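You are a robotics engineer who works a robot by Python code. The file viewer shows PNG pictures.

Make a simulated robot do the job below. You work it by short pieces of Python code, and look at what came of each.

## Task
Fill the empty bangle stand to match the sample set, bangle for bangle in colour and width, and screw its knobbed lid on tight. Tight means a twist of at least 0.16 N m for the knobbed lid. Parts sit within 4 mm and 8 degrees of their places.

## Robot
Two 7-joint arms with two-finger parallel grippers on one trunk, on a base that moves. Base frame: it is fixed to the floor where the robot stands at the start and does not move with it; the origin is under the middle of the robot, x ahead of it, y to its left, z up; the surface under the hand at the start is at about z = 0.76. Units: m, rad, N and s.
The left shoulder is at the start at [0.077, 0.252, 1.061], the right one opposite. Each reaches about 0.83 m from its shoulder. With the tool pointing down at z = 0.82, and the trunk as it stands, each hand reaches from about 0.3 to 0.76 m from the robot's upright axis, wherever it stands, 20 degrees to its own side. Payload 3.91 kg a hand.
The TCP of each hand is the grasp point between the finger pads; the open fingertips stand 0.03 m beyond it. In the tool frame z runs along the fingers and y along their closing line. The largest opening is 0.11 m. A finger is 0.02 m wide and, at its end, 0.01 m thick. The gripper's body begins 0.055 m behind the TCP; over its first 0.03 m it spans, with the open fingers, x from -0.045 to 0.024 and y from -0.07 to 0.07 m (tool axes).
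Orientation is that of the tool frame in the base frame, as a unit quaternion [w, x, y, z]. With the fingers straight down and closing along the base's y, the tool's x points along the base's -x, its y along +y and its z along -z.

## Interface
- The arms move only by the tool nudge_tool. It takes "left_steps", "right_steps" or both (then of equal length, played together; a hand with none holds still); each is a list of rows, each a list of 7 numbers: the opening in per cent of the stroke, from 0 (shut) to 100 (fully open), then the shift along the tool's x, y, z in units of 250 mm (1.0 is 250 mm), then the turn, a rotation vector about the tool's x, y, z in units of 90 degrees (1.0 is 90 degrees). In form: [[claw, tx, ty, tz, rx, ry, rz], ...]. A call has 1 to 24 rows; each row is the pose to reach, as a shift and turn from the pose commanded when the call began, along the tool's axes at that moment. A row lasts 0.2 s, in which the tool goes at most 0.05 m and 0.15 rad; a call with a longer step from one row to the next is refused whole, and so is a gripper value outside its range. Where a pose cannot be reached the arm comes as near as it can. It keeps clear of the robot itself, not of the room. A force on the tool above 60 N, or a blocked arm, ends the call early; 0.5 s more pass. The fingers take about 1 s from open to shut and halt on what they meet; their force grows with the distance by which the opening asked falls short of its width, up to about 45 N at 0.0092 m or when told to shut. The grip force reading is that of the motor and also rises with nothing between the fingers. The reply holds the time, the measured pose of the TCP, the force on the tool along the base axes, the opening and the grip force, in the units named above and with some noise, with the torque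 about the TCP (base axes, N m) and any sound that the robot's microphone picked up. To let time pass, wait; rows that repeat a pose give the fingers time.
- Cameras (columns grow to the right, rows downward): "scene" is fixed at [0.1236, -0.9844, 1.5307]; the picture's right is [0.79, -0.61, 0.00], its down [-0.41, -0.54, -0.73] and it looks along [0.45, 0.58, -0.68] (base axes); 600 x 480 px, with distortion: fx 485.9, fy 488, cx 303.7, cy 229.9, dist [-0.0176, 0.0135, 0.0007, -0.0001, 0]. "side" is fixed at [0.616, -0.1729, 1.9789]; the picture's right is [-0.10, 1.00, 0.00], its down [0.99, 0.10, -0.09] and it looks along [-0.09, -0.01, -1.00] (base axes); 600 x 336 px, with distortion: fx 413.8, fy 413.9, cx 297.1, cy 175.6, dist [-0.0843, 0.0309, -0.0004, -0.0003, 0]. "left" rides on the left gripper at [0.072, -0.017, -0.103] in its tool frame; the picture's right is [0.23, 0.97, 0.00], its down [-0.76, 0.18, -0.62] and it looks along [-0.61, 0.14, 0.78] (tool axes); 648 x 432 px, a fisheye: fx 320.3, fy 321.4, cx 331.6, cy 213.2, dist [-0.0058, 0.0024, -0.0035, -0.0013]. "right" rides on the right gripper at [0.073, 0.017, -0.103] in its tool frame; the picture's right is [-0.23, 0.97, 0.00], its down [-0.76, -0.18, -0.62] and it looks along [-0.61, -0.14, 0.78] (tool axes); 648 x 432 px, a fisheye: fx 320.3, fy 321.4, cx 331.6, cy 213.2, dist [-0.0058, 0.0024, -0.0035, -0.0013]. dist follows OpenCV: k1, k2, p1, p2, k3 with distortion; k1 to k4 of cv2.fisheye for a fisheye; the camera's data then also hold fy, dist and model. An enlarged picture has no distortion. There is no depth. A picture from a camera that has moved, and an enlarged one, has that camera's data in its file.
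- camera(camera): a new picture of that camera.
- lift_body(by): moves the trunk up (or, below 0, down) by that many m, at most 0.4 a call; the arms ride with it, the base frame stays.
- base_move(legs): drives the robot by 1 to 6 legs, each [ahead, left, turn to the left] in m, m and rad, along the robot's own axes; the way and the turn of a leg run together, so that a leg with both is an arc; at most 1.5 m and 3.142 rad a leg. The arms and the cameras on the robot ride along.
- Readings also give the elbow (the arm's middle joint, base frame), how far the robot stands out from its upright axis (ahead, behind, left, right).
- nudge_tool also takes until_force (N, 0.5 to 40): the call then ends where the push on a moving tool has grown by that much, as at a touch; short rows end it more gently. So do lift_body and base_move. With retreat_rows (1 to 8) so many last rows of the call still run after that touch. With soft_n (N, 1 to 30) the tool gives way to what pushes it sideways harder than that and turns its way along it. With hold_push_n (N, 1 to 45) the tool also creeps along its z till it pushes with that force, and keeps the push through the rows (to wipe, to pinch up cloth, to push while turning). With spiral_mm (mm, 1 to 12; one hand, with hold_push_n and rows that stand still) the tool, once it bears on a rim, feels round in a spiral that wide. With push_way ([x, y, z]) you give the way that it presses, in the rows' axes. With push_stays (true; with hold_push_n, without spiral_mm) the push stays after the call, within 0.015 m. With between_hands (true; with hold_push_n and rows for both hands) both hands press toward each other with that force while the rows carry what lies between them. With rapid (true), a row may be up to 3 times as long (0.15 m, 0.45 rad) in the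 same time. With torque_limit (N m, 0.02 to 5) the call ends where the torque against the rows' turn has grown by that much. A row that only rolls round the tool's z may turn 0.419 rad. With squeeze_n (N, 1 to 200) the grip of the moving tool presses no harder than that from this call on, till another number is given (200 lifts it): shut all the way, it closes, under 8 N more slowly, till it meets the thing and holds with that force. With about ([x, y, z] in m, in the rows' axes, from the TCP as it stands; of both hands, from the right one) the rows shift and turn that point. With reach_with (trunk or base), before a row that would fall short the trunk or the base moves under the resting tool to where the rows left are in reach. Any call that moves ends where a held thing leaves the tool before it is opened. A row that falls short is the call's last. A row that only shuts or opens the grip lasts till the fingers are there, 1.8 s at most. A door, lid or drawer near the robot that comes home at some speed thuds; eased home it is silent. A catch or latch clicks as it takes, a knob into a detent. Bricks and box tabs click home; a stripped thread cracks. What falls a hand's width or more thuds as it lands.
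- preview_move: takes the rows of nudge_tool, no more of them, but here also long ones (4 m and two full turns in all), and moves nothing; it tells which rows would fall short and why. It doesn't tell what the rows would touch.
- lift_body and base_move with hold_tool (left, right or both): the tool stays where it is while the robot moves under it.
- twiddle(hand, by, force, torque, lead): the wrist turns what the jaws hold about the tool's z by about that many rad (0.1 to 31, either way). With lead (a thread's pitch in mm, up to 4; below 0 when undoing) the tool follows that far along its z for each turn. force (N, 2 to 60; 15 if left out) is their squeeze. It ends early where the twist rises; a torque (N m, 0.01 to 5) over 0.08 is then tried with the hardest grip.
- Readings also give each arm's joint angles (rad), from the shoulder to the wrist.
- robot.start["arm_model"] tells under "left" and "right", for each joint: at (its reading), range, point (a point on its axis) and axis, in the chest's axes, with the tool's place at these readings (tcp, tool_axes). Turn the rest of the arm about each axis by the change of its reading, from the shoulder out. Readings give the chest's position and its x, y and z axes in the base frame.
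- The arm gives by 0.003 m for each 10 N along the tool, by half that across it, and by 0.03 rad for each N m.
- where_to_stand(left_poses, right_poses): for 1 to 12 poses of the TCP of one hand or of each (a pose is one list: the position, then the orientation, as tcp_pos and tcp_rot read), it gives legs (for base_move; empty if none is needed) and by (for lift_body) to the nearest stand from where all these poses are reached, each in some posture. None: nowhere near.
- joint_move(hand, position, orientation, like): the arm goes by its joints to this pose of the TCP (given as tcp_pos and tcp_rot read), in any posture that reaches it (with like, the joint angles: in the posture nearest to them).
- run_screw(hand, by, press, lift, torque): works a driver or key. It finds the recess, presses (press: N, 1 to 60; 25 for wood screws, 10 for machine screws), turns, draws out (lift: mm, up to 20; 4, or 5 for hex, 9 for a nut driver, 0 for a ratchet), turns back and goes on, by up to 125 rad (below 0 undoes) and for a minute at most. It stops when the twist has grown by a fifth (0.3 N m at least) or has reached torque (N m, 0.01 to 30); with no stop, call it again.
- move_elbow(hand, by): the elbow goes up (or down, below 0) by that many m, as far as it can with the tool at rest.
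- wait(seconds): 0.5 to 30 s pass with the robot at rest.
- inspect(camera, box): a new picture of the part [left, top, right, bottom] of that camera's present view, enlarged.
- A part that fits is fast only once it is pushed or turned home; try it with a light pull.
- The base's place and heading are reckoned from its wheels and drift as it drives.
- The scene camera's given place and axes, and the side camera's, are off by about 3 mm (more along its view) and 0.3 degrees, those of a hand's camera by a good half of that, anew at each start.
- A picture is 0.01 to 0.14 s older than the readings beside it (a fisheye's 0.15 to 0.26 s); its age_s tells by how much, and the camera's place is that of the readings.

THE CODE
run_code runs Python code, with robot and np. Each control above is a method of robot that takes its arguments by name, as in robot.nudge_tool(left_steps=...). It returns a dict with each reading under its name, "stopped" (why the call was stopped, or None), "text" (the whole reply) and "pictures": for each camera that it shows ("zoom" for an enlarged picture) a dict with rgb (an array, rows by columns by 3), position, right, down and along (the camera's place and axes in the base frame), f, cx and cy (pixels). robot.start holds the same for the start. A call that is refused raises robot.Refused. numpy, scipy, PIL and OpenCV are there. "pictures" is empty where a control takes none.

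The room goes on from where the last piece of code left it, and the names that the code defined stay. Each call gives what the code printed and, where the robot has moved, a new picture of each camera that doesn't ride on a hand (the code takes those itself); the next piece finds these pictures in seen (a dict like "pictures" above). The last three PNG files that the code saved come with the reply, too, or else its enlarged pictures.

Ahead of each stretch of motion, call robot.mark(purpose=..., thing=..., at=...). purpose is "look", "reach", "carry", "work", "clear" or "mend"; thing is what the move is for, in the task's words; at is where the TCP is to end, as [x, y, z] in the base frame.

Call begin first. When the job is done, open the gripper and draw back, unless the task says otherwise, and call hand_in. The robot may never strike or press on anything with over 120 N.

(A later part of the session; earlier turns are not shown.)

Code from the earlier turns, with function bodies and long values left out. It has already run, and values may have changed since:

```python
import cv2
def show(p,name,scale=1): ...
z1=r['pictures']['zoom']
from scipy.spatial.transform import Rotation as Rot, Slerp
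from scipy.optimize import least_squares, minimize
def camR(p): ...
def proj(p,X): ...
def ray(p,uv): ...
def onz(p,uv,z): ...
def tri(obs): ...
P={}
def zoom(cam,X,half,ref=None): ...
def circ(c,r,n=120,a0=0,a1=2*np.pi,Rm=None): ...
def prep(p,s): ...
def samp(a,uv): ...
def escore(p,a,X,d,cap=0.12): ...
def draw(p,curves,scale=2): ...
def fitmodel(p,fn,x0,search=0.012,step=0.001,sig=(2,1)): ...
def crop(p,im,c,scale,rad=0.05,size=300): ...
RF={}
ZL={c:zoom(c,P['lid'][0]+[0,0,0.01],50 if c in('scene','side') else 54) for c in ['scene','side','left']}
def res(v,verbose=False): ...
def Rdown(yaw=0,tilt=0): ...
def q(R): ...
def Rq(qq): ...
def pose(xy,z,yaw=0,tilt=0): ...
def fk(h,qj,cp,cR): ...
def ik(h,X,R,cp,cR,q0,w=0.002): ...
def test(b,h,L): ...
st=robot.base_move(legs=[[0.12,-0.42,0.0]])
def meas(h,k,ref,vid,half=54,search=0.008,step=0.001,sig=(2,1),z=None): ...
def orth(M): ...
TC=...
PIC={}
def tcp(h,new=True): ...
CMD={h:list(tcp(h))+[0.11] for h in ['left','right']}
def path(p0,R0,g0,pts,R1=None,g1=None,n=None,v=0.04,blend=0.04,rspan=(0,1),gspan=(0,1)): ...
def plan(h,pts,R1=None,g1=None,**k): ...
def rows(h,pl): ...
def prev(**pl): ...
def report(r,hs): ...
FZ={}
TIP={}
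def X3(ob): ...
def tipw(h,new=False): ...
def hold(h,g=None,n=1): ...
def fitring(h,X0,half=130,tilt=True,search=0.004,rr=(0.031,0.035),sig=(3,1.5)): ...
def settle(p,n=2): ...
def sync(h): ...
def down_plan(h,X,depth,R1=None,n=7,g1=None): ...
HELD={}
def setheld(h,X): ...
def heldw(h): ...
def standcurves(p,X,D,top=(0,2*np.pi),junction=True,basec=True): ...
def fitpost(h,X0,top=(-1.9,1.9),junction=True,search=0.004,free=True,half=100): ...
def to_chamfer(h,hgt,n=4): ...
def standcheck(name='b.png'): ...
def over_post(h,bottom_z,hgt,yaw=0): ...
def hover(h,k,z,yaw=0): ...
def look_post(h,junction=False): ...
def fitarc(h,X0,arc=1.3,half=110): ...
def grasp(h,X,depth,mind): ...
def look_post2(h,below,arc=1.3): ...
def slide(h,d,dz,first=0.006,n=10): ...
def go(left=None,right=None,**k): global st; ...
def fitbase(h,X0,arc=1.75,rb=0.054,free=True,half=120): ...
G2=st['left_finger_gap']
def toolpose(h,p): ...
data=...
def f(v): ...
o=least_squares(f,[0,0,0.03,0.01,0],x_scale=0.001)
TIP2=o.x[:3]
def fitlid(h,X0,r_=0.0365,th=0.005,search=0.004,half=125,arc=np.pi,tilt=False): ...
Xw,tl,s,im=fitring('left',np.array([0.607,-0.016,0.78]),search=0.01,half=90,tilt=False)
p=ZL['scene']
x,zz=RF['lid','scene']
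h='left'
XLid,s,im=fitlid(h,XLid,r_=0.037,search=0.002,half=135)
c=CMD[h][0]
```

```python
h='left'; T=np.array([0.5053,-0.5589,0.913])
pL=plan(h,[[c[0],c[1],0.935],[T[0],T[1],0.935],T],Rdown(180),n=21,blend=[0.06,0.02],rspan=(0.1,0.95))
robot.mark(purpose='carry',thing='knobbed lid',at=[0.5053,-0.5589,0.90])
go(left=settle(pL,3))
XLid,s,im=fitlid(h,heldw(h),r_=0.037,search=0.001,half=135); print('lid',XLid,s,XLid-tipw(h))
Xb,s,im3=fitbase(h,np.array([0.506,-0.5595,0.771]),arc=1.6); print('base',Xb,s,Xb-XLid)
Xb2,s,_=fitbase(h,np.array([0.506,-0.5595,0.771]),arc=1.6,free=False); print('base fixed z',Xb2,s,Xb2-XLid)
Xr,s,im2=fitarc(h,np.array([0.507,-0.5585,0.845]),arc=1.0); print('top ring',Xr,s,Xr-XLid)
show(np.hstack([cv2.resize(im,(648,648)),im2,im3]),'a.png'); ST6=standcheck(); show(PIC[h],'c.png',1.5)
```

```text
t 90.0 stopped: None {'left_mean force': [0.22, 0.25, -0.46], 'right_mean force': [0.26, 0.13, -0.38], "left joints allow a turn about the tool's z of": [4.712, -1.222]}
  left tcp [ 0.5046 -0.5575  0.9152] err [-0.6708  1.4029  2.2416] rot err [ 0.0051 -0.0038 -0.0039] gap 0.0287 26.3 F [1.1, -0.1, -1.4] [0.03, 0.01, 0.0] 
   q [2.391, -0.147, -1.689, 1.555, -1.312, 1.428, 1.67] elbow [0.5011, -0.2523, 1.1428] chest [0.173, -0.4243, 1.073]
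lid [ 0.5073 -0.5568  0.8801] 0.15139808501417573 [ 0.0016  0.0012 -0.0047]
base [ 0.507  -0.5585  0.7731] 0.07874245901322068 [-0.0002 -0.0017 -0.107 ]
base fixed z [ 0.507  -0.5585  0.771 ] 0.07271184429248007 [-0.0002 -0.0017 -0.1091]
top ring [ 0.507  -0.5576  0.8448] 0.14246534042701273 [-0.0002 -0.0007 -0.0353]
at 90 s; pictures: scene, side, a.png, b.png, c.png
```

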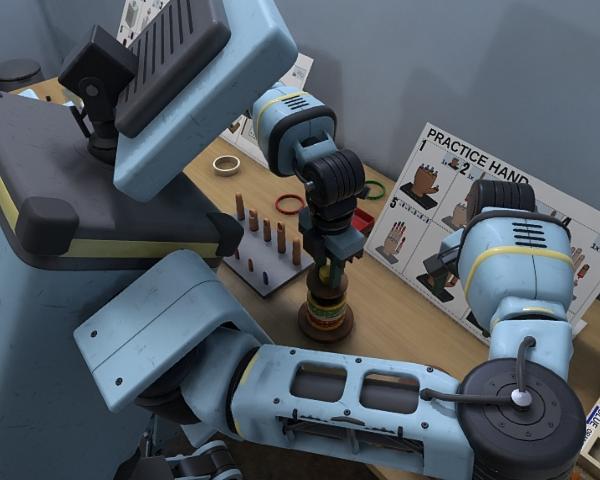

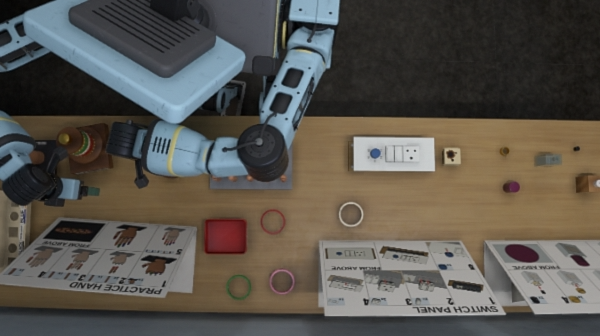

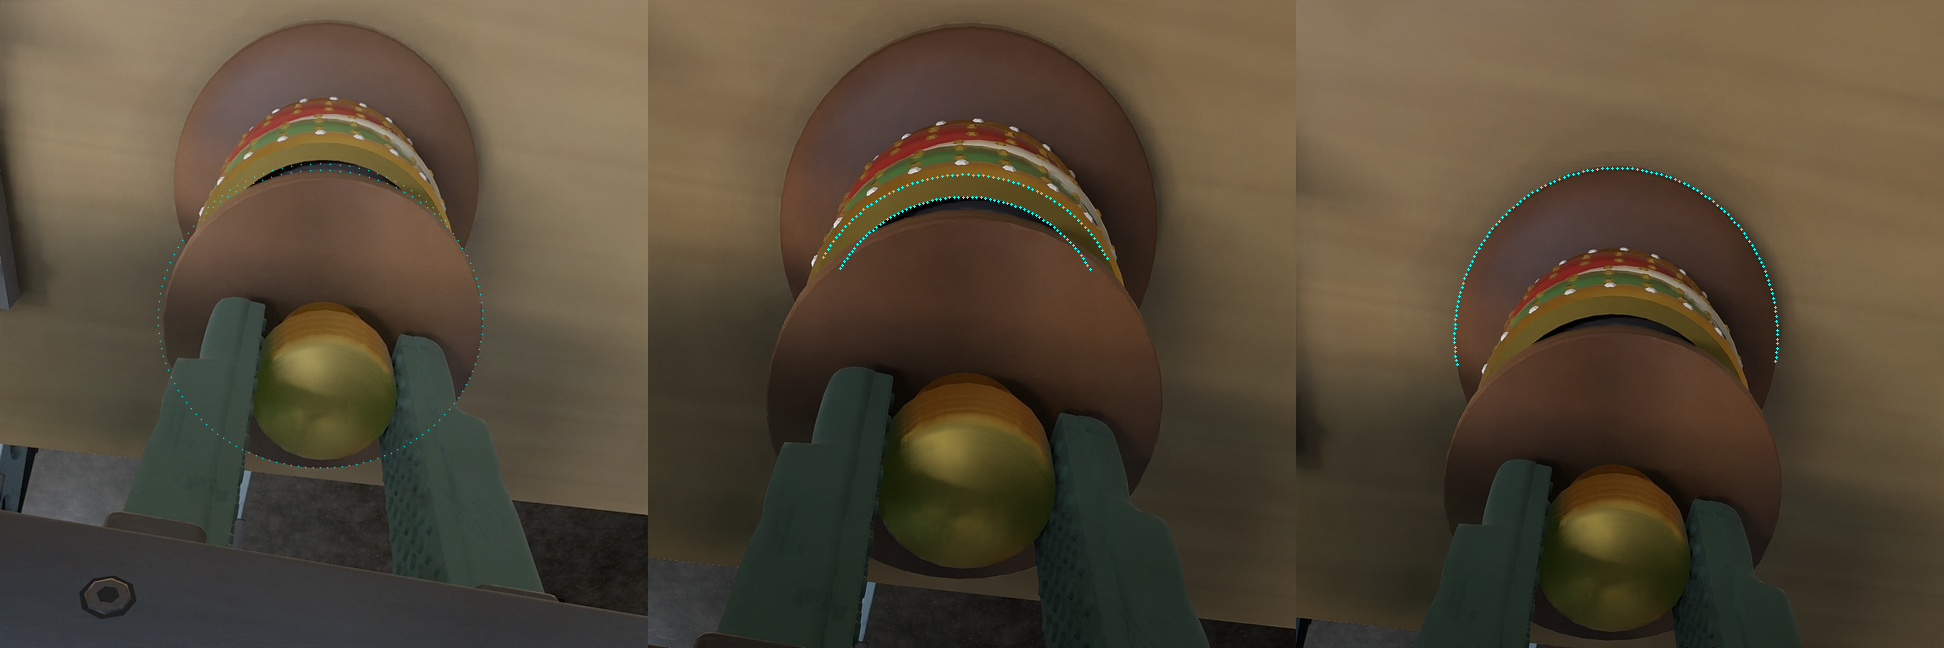

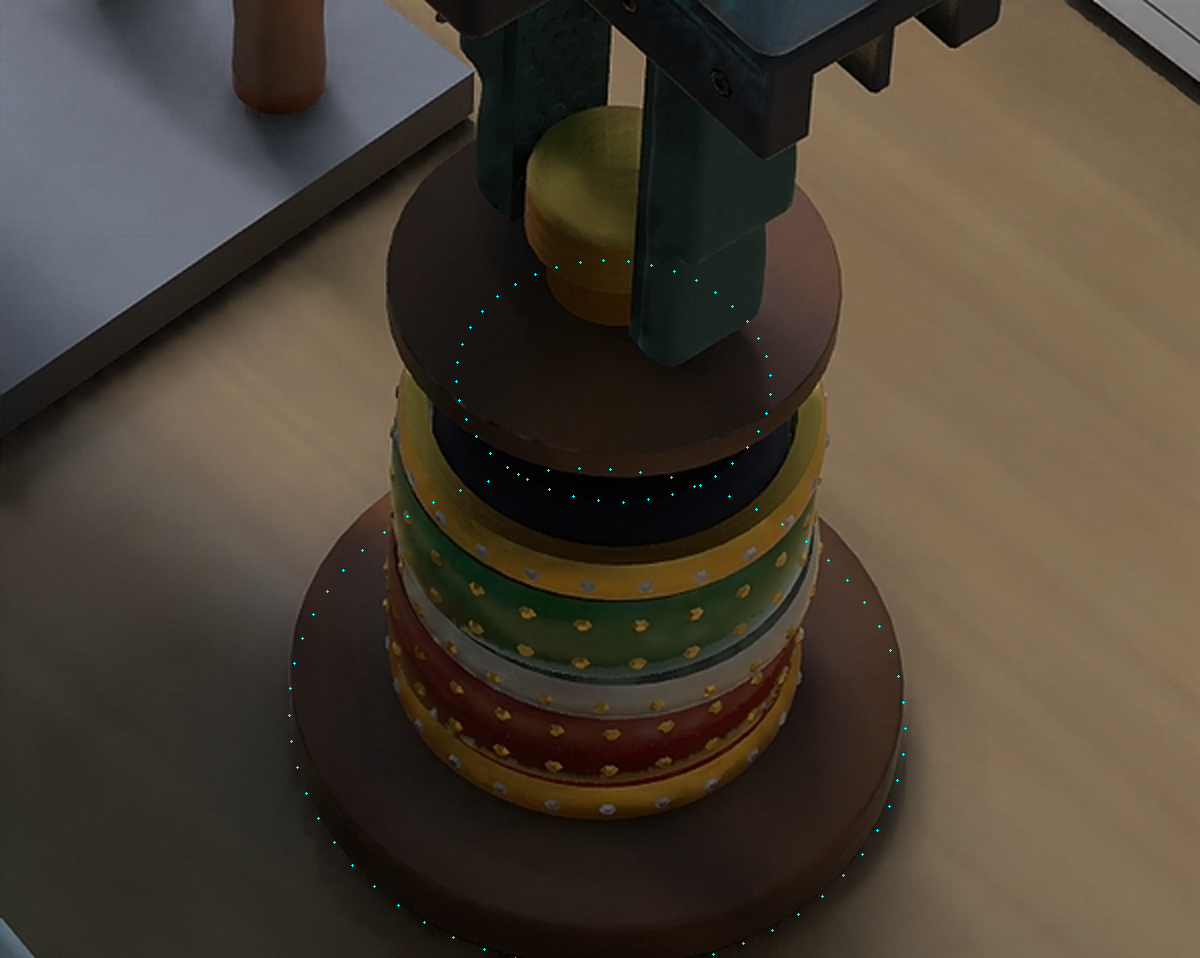

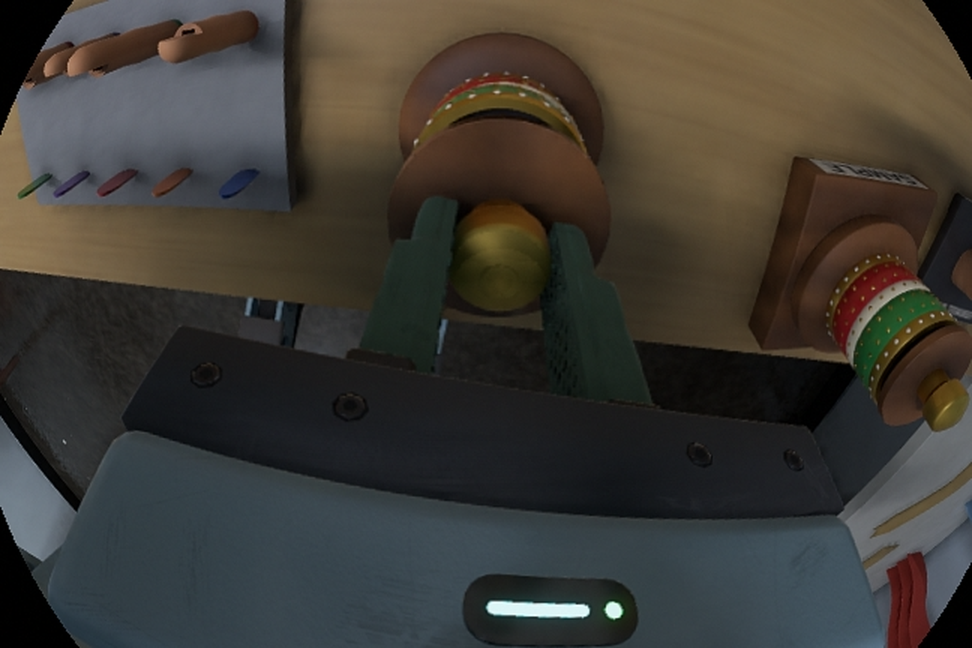

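```python
h='left'; print(heldw(h)); sync(h); c=CMD[h][0]
go(left=plan(h,[c+[0.0007,-0.0007,-0.004],c+[0.0007,-0.0007,-0.021]],Rdown(180),n=9,blend=0.002,rspan=(0,0.3)),until_force=4)
print('lid top',heldw(h),'bottom above post',heldw(h)[2]-0.005-0.8517)
Xb,s,im3=fitbase(h,np.array([0.506,-0.5595,0.771]),arc=1.6); print('base',Xb,s,Xb-heldw(h))
p=zoom(h,heldw(h),135,PIC[h]); show(draw(p,[circ(heldw(h),0.037)],2),'a.png',0.7); standcheck();
```

```text
[ 0.5057 -0.5577  0.8785]
t 91.3 stopped: stopped in row 4 (left hand): the force on the tool changed by as much as was asked; the commanded pose now lies on the row's line, as far along as the tool got {"left joints allow a turn about the tool's z of": [4.712, -1.222], 'stopped in row 4 (left hand)': "the force on the tool changed by as much as was asked; the commanded pose now lies on the row's line, as far along as the tool got"}
  left tcp [ 0.5023 -0.5605  0.9074] err [-3.0587 -2.2655 13.119 ] rot err [ 0.0008 -0.0004  0.0019] gap 0.0287 26.6 F [-0.8, -0.7, 0.1] [-0.04, -0.01, 0.01] 
   q [2.381, -0.15, -1.696, 1.557, -1.321, 1.415, 1.679] elbow [0.5064, -0.254, 1.1385] chest [0.1729, -0.4242, 1.073]
lid top [ 0.5033 -0.5608  0.8706] bottom above post 0.013924248759531799
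base [ 0.5059 -0.5599  0.7712] 0.07876842506683977 [ 0.0026  0.001  -0.0995]
at 91 s; pictures: scene, side, a.png, b.png
```

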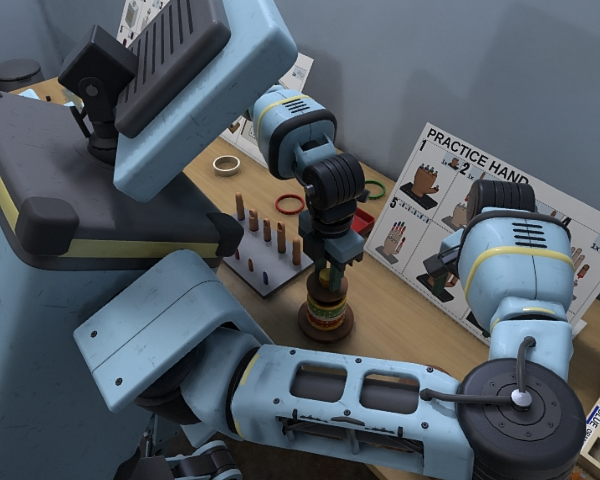

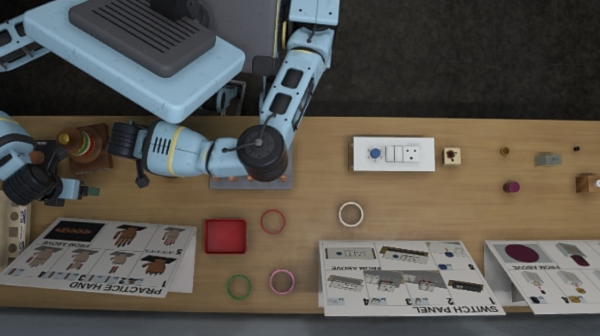

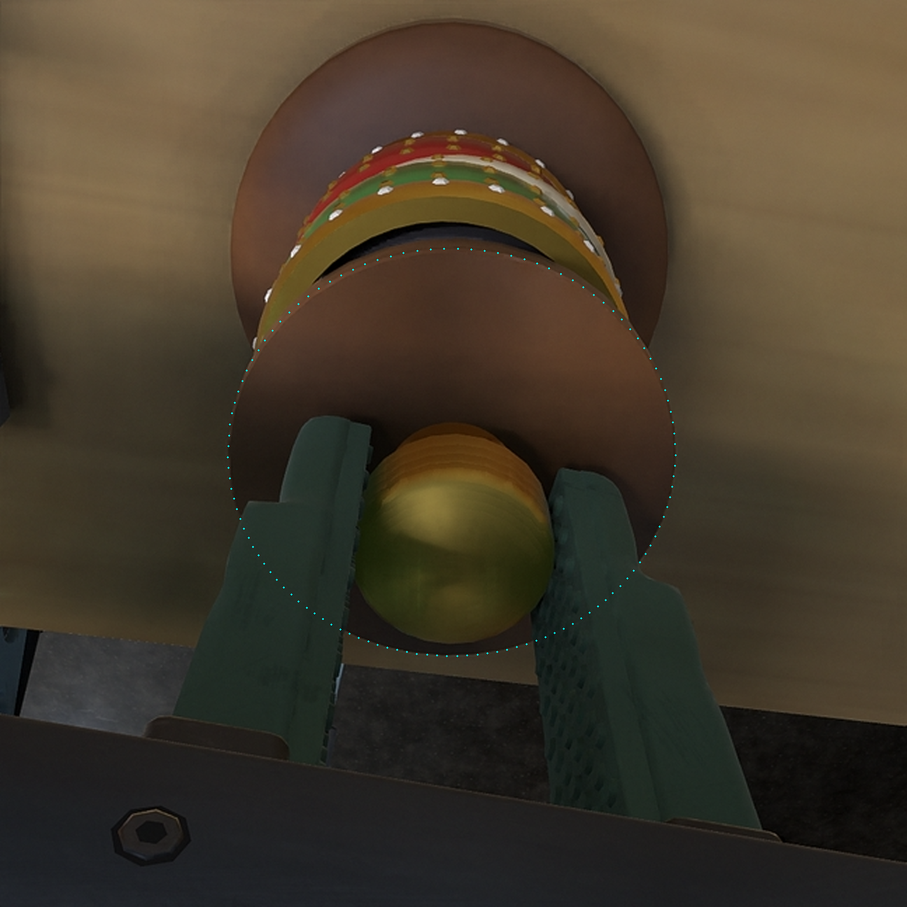

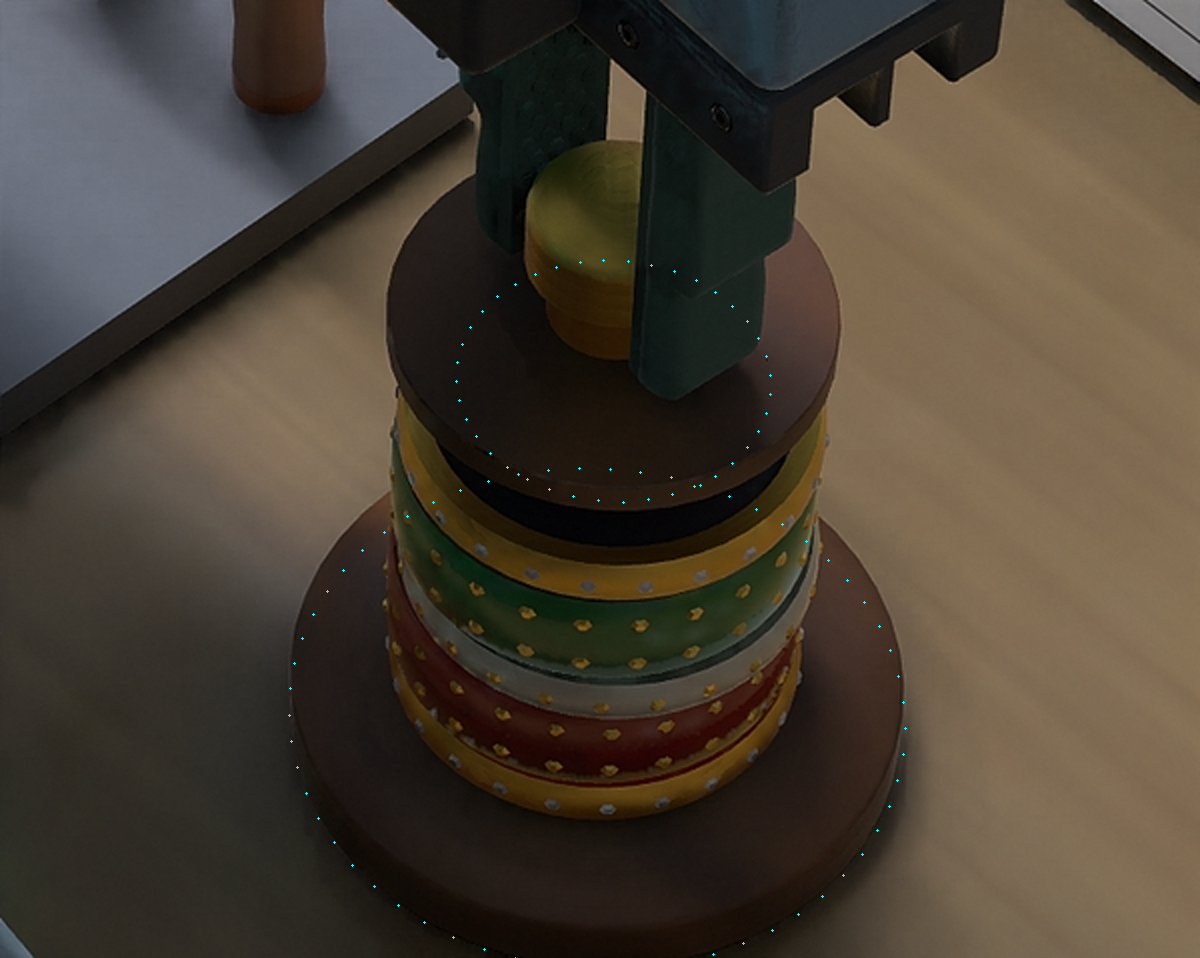

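```python
def lidlook(save=True):
    h='left'; print('lid top',heldw(h),'bottom above post',heldw(h)[2]-0.005-0.8517)
    Xb,s,im3=fitbase(h,np.array([0.5055,-0.5592,0.771]),arc=1.6); print('base',Xb,s,Xb-heldw(h))
    p=zoom(h,heldw(h),135,PIC[h]); show(draw(p,[circ(heldw(h),0.037)],2),'a.png',0.7); return standcheck()
h='left'; sync(h); c=CMD[h][0]; R=CMD[h][1]
pl_=[(c+np.array(d),R,0.0) for d in ([0.0012,0.0005,0.0003],[0.0023,0.001,0.0002],[0.0023,0.001,-0.0005],[0.0023,0.001,-0.002],[0.0023,0.001,-0.0045],[0.0023,0.001,-0.007],[0.0023,0.001,-0.01],[0.0023,0.001,-0.013])]
go(left=pl_,until_force=5)
lidlook();
```

```text
t 93.9 stopped: stopped in row 8 (left hand): the force on the tool changed by as much as was asked; the commanded pose now lies on the row's line, as far along as the tool got {"left joints allow a turn about the tool's z of": [4.712, -1.222], 'stopped in row 8 (left hand)': "the force on the tool changed by as much as was asked; the commanded pose now lies on the row's line, as far along as the tool got"}
  left tcp [ 0.5056 -0.5592  0.8954] err [0.9803 0.2399 1.0534] rot err [-0.0012 -0.0009 -0.0009] gap 0.0287 26.8 F [0.4, 0.5, 0.1] [-0.03, 0.03, -0.01] 
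   q [2.365, -0.147, -1.712, 1.559, -1.337, 1.401, 1.677] elbow [0.5072, -0.2506, 1.1335] chest [0.1729, -0.4242, 1.073]
lid top [ 0.5066 -0.5596  0.8587] bottom above post 0.0019791025653025374
base [ 0.5071 -0.5599  0.7692] 0.07403731885546334 [ 0.0006 -0.0002 -0.0895]
at 94 s; pictures: scene, side, a.png, b.png
```

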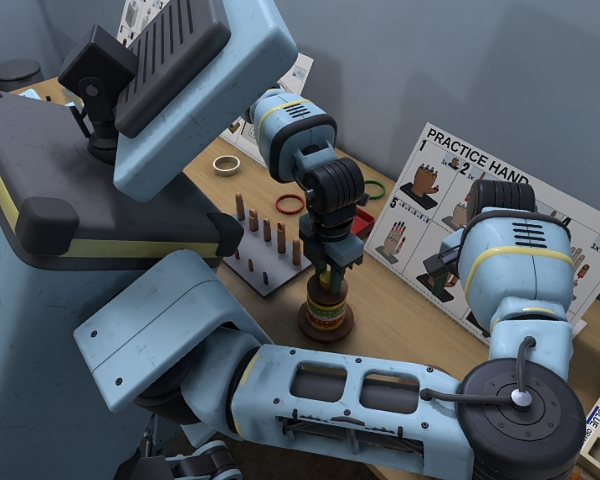

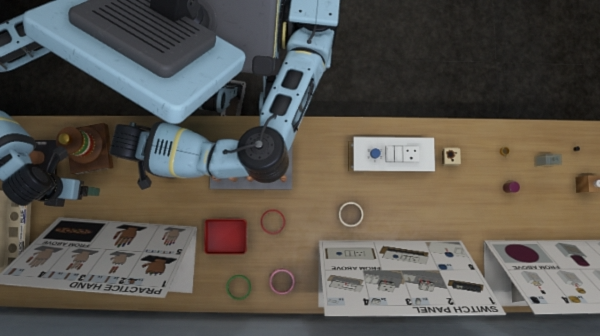

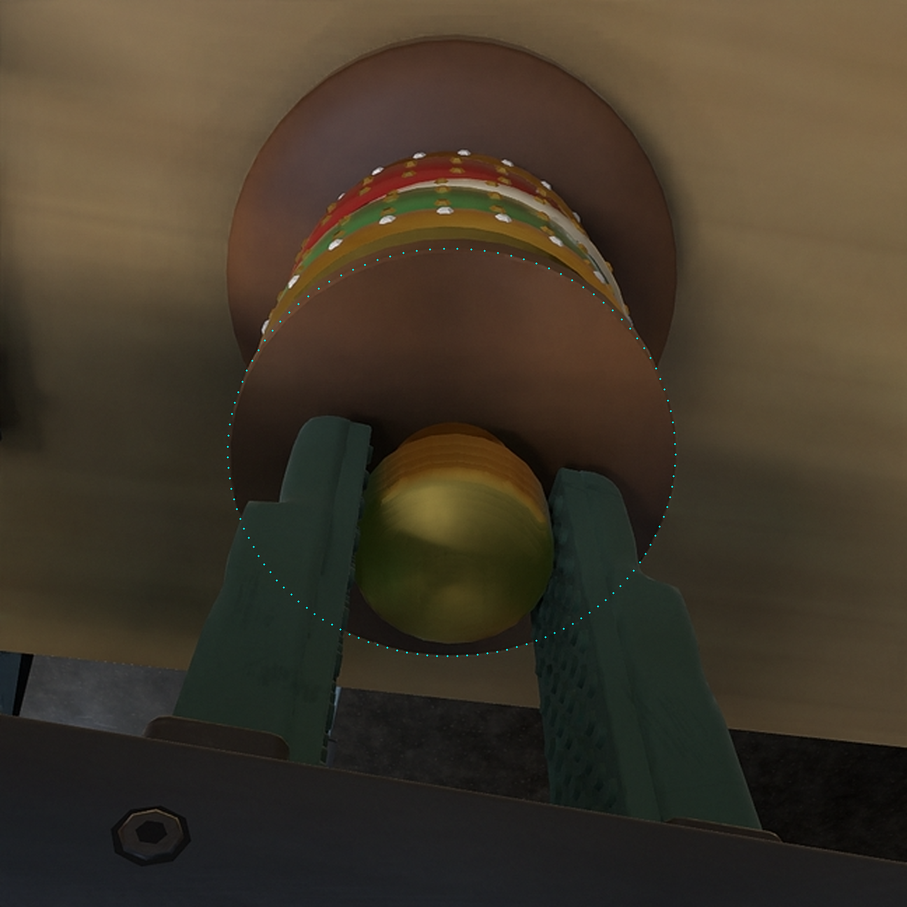

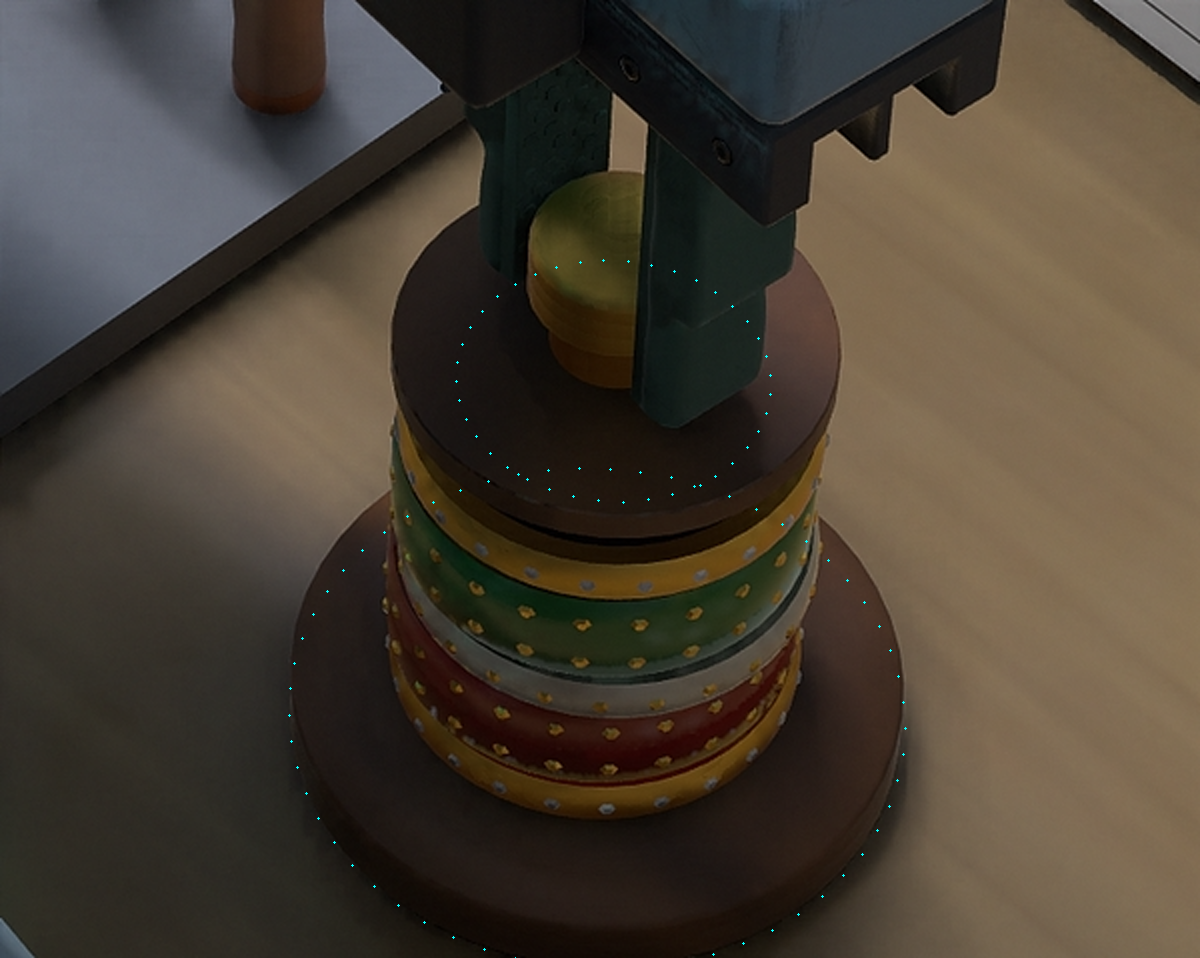

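```python
h='left'
def turn(angles,g=0.0,dz=0.0,**k):
    sync(h); c,R,_=CMD[h]
    r=go(left=[(c+R.apply([0,0,dz*a/angles[-1]]),R*Rot.from_rotvec([0,0,a]),g) for a in angles],**k); return r
ST7=zoom('scene',P['stud'][0]-[0,0,0.035],55)
robot.mark(purpose='work',thing='knobbed lid',at=[0.5056,-0.5592,0.893])
q7=st['left_joint angles'][6]
steps=[0.1,0.17]+[0.22]*15+[0.19,0.16,0.14,0.13,0.12,0.11,0.08]
r=turn(np.cumsum(steps),hold_push_n=6,torque_limit=0.1); print('turned',q7-st['left_joint angles'][6]); print(r['text'])
ST8=lidlook()
```

```text
t 99.1 stopped: None {"left joints allow a turn about the tool's z of": [0.175, -5.76]}
  left tcp [ 0.5056 -0.5589  0.8973] err [0.0001 0.347  1.8653] rot err [0.0018 0.0022 0.0025] gap 0.0287 26.8 F [-2.4, 3.3, 6.7] [0.03, 0.02, 0.04] 
   q [2.187, -0.14, -1.546, 1.555, -1.518, 1.59, -2.794] elbow [0.5136, -0.2515, 1.0792] chest [0.1731, -0.4244, 1.0721]
turned 4.471
t: 99.1
left_tcp_pos: [0.5035, -0.559, 0.8956]
left_tcp_rot: [-0.001, 0.627, 0.779, 0.001]
left_ft_force: [-2.4, 3.3, 6.7]
left_wrist_torque: [0.03, 0.02, 0.04]
left_finger_gap: 0.0287
left_finger_force: 26.8
left_joint angles: [2.187, -0.14, -1.546, 1.555, -1.518, 1.59, -2.794]
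left_elbow: [0.5136, -0.2515, 1.0792]
right_tcp_pos: [0.6186, -0.7562, 0.9297]
right_tcp_rot: [0.0, 0.003, 1.0, -0.001]
right_ft_force: [0.0, -0.6, 0.0]
right_wrist_torque: [0.0, 0.03, 0.02]
right_finger_gap: 0.0922
right_finger_force: 0.1
right_joint angles: [-0.654, 2.126, 1.283, 1.812, 1.751, -1.543, 0.764]
right_elbow: [0.3755, -0.945, 1.121]
left joints allow a turn about the tool's z of: [0.175, -5.76]
trunk travel left (down, up): [-0.325, 0.19]
robot x, y, heading: [0.1164, -0.424, -0.007]
stands out: [0.561, 0.312, 0.314, 0.593]
chest position: [0.1731, -0.4244, 1.0721]
chest axes: [[0.8457, -0.0065, -0.5336], [0.0075, 1.0, -0.0004], [0.5336, -0.0037, 0.8457]]
lid top [ 0.5057 -0.5578  0.8605] bottom above post 0.0038442635409889903
base [ 0.506  -0.5574  0.7719] 0.07440158689511066 [ 0.0003  0.0004 -0.0886]
at 99 s; pictures: scene, side, a.png, b.png
```

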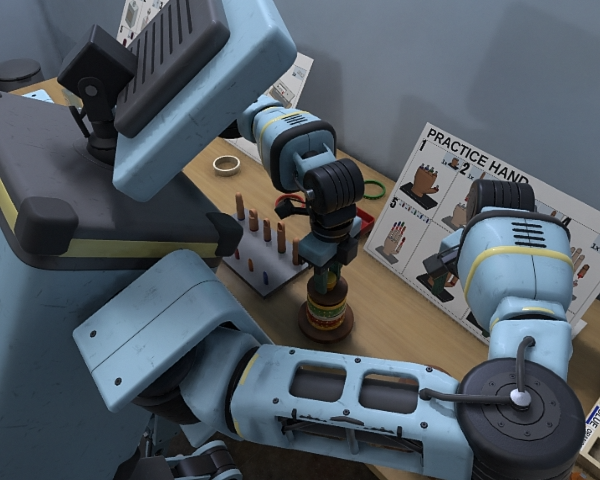

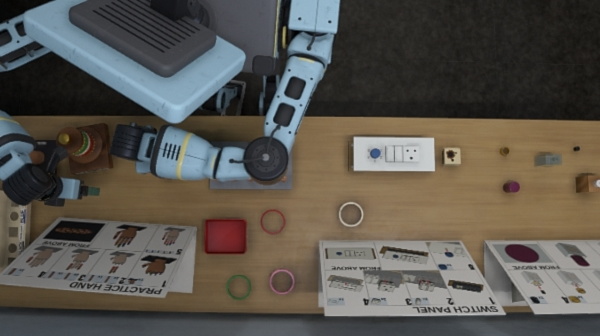

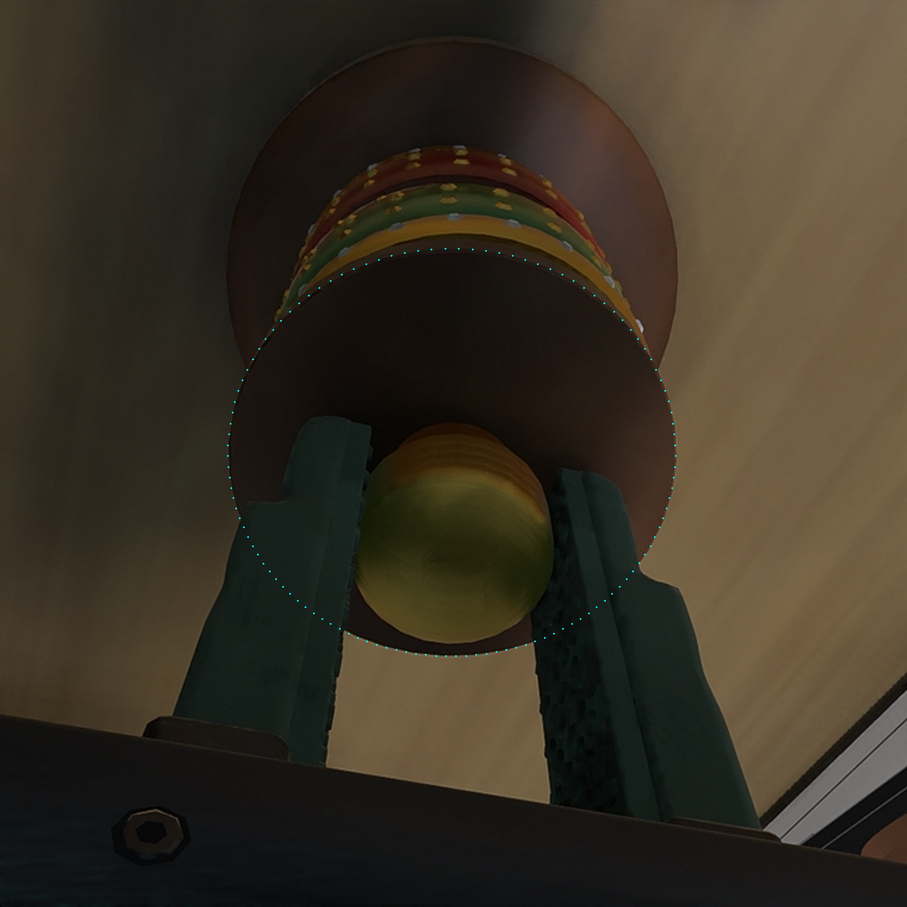

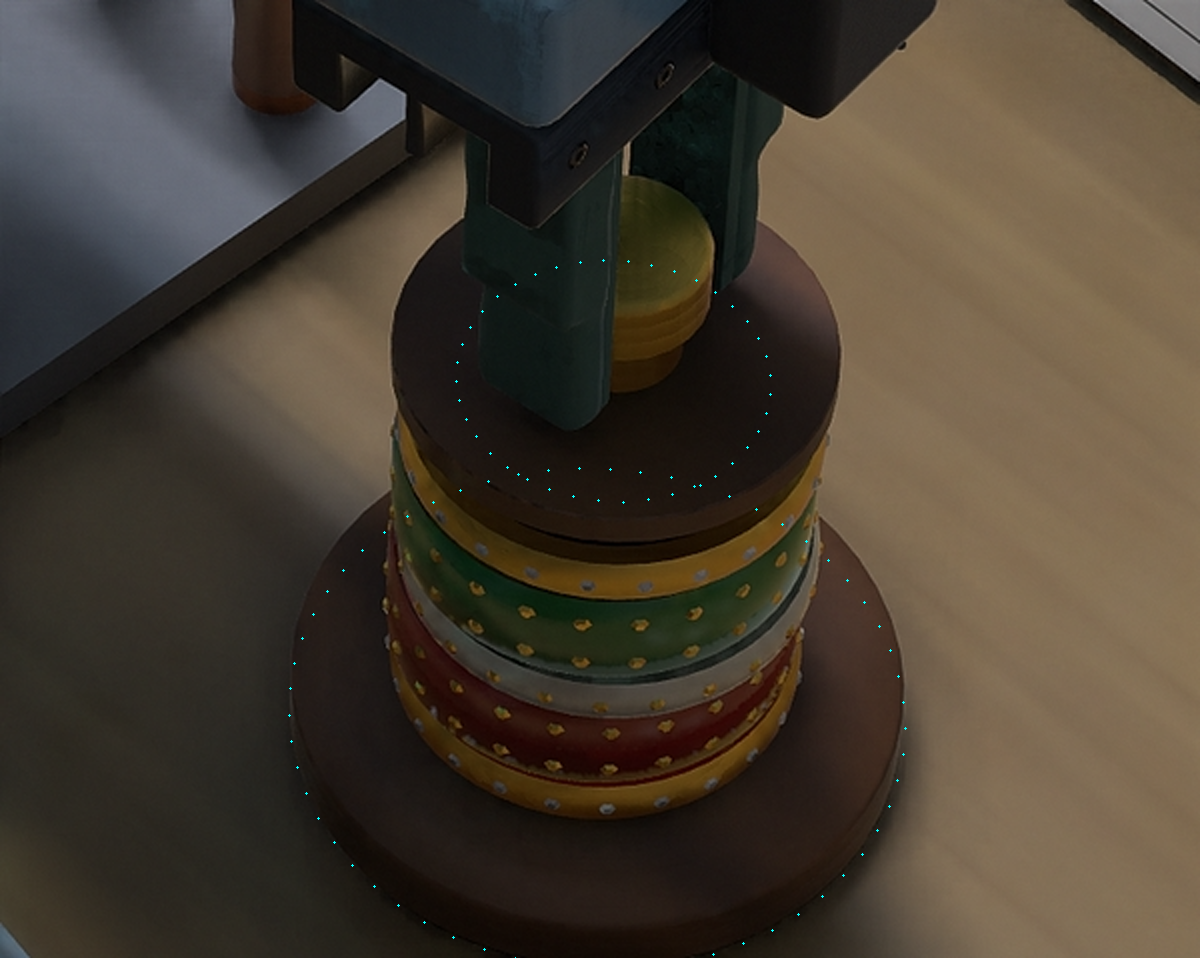

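```python
def lidgap(p):
    x,zz=RF['post','scene']; o=np.array(p['position']); X=o+(np.r_[x[:2],zz]-o)*0.026/x[2]; az=np.arctan2(*(X-o)[[1,0]])
    p=dict(p); p['rgb']=(255*(p['rgb']/255)**0.7).astype(np.uint8); a=prep(p,0.8)
    hs=np.arange(-0.002,0.008,0.0001)
    s1=[escore(p,a,circ(X+[0,0,hh+0.005],0.0368,30,az+0.75,az+1.2),0.8)+escore(p,a,circ(X+[0,0,hh+0.005],0.0368,30,az-1.3,az-0.95),0.8) for hh in hs]
    s2=[escore(p,a,circ(X+[0,0,hh],0.037,30,az+np.pi-0.3,az+np.pi+0.3),0.8) for hh in hs]
    g=hs[np.argmax(s1)]
    return g,hs[np.argmax(s2)],draw(p,[circ(X+[0,0,g+0.005],0.0368,60),circ(X+[0,0,g],0.037,30,az+np.pi/2,az+1.5*np.pi)],3)[280:950,520:1320]
g1=lidgap(ST7); g2=lidgap(ST8); print(g1[:2],g2[:2]); show(np.hstack([g1[2],g2[2]]),'a.png')
```

```text
(np.float64(0.005200000000000003), np.float64(0.004500000000000003)) (np.float64(0.004300000000000003), np.float64(0.0037000000000000028))
at 99 s; pictures: a.png
```

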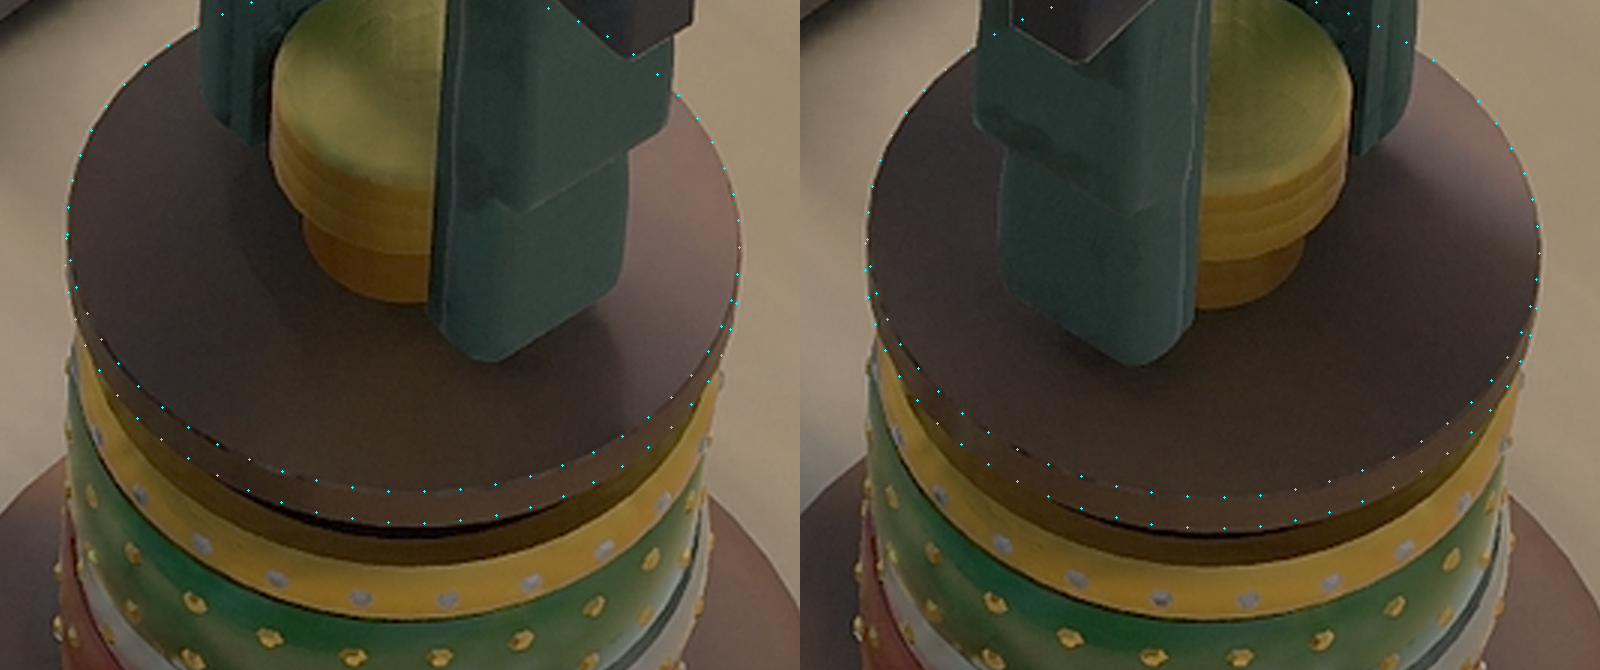

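```python
p=dict(z1); p['rgb']=(255*(p['rgb']/255)**0.7).astype(np.uint8); o=np.array(p['position'])
X0=onz(p,(548/1.6,195/1.6),0.888); az=np.arctan2(*(X0-o)[[1,0]])
fn=lambda x:[circ([x[0],x[1],0.888],x[2],100)]
x,s=fitmodel(p,fn,[*X0[:2],0.037],search=0.003,step=0.0005,sig=(2,1)); print(x,s)
X=o+(np.r_[x[:2],0.888]-o)*0.0368/x[2]; print(X)
def colprof(p,X,az,r_=0.0355):
    hs=np.arange(-0.085,0.0,0.001)
    return hs,np.array([samp(p['rgb'].astype(float),proj(p,circ(X+[0,0,hh],r_,15,az+np.pi-0.3,az+np.pi+0.3))).mean(0) for hh in hs])
# height of the stud rows (ring middles) below the lid's top
def height_on(p,uv,X,r_):
    o,d=ray(p,uv); w=(o-X)[:2]; a=d[:2]@d[:2]; b=2*w@d[:2]; c=w@w-r_**2; t=(-b-np.sqrt(b*b-4*a*c))/(2*a); return (o+t*d)[2]-X[2]
print('sample',[round(height_on(p,np.array(uv)/1.6,X,0.0362),4) for uv in [(543,475),(610,474),(474,457),(469,663),(533,663)]])
xx,zz=RF['post','scene']; Xp=o+(np.r_[xx[:2],zz]-o)*0.026/xx[2]+[0,0,0.0043+0.005]
print('mine',[round(height_on(ST8,np.array(uv)/2,Xp,0.0362),4) for uv in [(587,585),(645,586),(552,804),(607,808),(663,802)]])
show(draw(p,fn(x),2),'a.png',0.7)
```

```text
[ 0.4906 -0.81    0.037 ] 0.05607269874350395
[ 0.4884 -0.8111  0.8918]
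sample [np.float64(-0.0169), np.float64(-0.0168), np.float64(-0.0164), np.float64(-0.0749), np.float64(-0.0749)]
mine [np.float64(-0.0185), np.float64(-0.0186), np.float64(-0.0791), np.float64(-0.0786), np.float64(-0.0787)]
at 99 s; pictures: a.png
```

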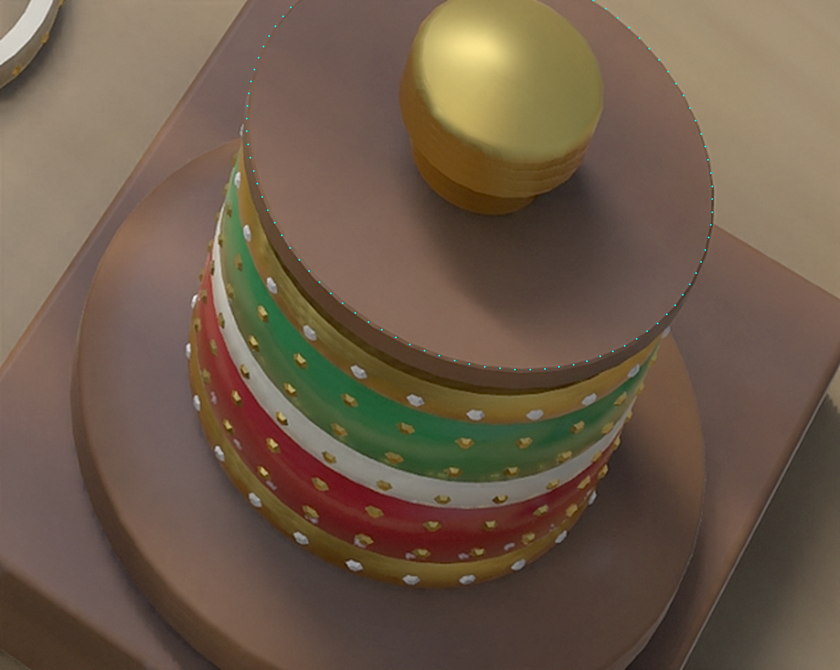

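```python
h='left'
def regrip(back,shift):
    sync(h); c,R,_=CMD[h]; c=c+np.array(shift)
    n=int(np.ceil(back/0.41))+1; w=np.ones(n); w[0]=w[-1]=0.5; an=np.cumsum(w)/w.sum()*back
    pl_=[(c,R,0.042),(c,R,0.042)]+[(c,R*Rot.from_rotvec([0,0,-a]),0.042) for a in an]
    rw=rows(h,pl_)
    for r_,a in zip(rw[2:],an): r_[4:]=[0.0,0.0,float(-a/(np.pi/2))]
    global st
    st=robot.nudge_tool(left_steps=rw); CMD[h]=list(pl_[-1]); report(st,[h])
    Xb,s,_=fitbase(h,np.array([0.5055,-0.5592,0.771]),arc=1.6); d=Xb-tipw(h); print('base',Xb,s,d); return d
F=np.array(st['left_ft_force'])
d=regrip(4.4,[F[0]*0.00015,F[1]*0.00015,0.0015])
p=zoom('scene',P['stud'][0]-[0,0,0.035],55); g=lidgap(p); print(g[:2]); show(g[2],'a.png'); show(zoom(h,heldw(h),135,PIC[h]),'b.png')
```

```text
t 102.2 stopped: None {"left joints allow a turn about the tool's z of": [4.538, -1.396]}
  left tcp [ 0.5071 -0.559   0.8958] err [ 1.931  -0.5828 -3.0021] rot err [-0.003  -0.0014  0.0048] gap 0.0424 0.0 F [-1.2, 0.1, -0.6] [-0.01, 0.02, -0.01] 
   q [2.285, -0.136, -1.642, 1.56, -1.421, 1.477, 1.599] elbow [0.5144, -0.2488, 1.1064] chest [0.1736, -0.4248, 1.0725]
base [ 0.5088 -0.5598  0.7711] 0.07327472450793264 [ 0.0008 -0.     -0.0942]
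(np.float64(0.004400000000000003), np.float64(0.0037000000000000028))
at 102 s; pictures: scene, side, a.png, b.png
```

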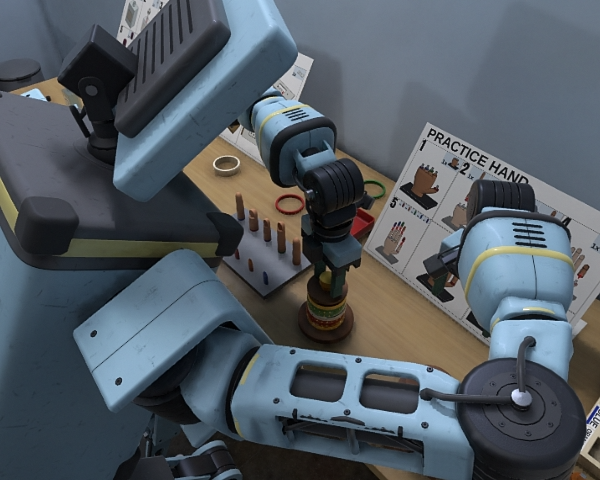

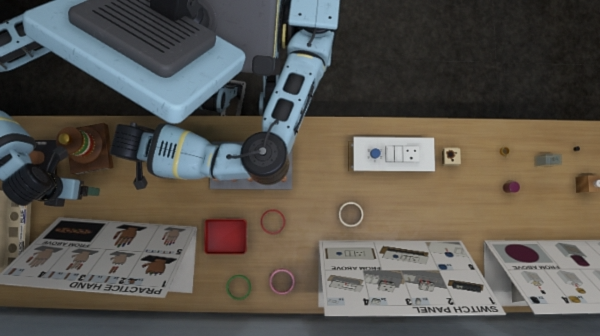

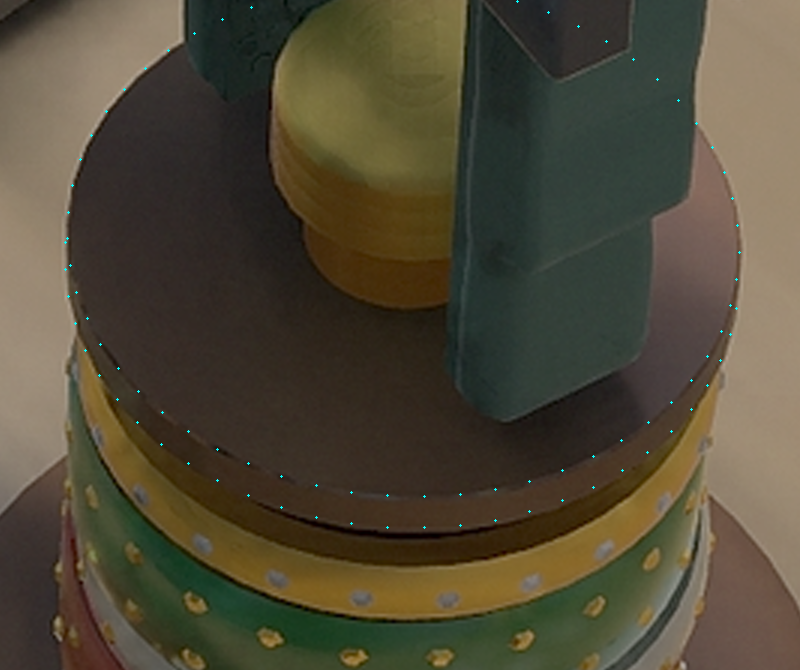

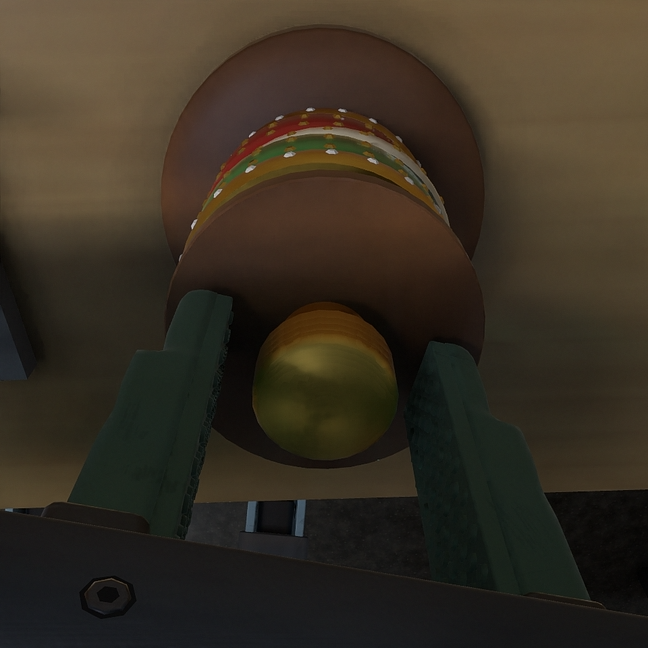

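```python
def stroke(total=4.35,limit=0.1):
    sync(h); go(left=hold(h,0.0))
    q7=st['left_joint angles'][6]; w=np.ones(24); w[0]=w[-1]=0.6
    r=turn(np.cumsum(w)/w.sum()*total,hold_push_n=6,torque_limit=limit); print('turned',q7-st['left_joint angles'][6])
    p=standcheck(); g=lidgap(p); print('gap',g[:2]); return r
r=stroke()
```

```text
t 102.9 stopped: None {'left_mean force': [0.08, -0.13, -0.17], 'right_mean force': [-0.16, -0.1, -0.4], "left joints allow a turn about the tool's z of": [4.538, -1.396]}
  left tcp [ 0.505  -0.5577  0.8964] err [-2.1332  1.2699  0.6406] rot err [-0.0021  0.0016 -0.0066] gap 0.0285 19.9 F [0.4, -0.1, 0.2] [0.01, 0.01, 0.0] 
   q [2.283, -0.136, -1.642, 1.56, -1.421, 1.477, 1.593] elbow [0.5144, -0.2488, 1.1064] chest [0.1736, -0.4248, 1.0725]
t 108.1 stopped: None {"left joints allow a turn about the tool's z of": [0.175, -5.76]}
  left tcp [ 0.5056 -0.5588  0.8961] err [ 0.5728 -1.1272 -0.3383] rot err [-0.0014  0.0005  0.0057] gap 0.0288 26.2 F [-1.5, 0.9, 5.2] [0.05, -0.01, 0.04] 
   q [2.168, -0.134, -1.536, 1.564, -1.538, 1.597, -2.737] elbow [0.5172, -0.2473, 1.0735] chest [0.1734, -0.4247, 1.0725]
turned 4.33
gap (np.float64(0.0035000000000000022), np.float64(-0.002))
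at 108 s; pictures: scene, side, b.png
```

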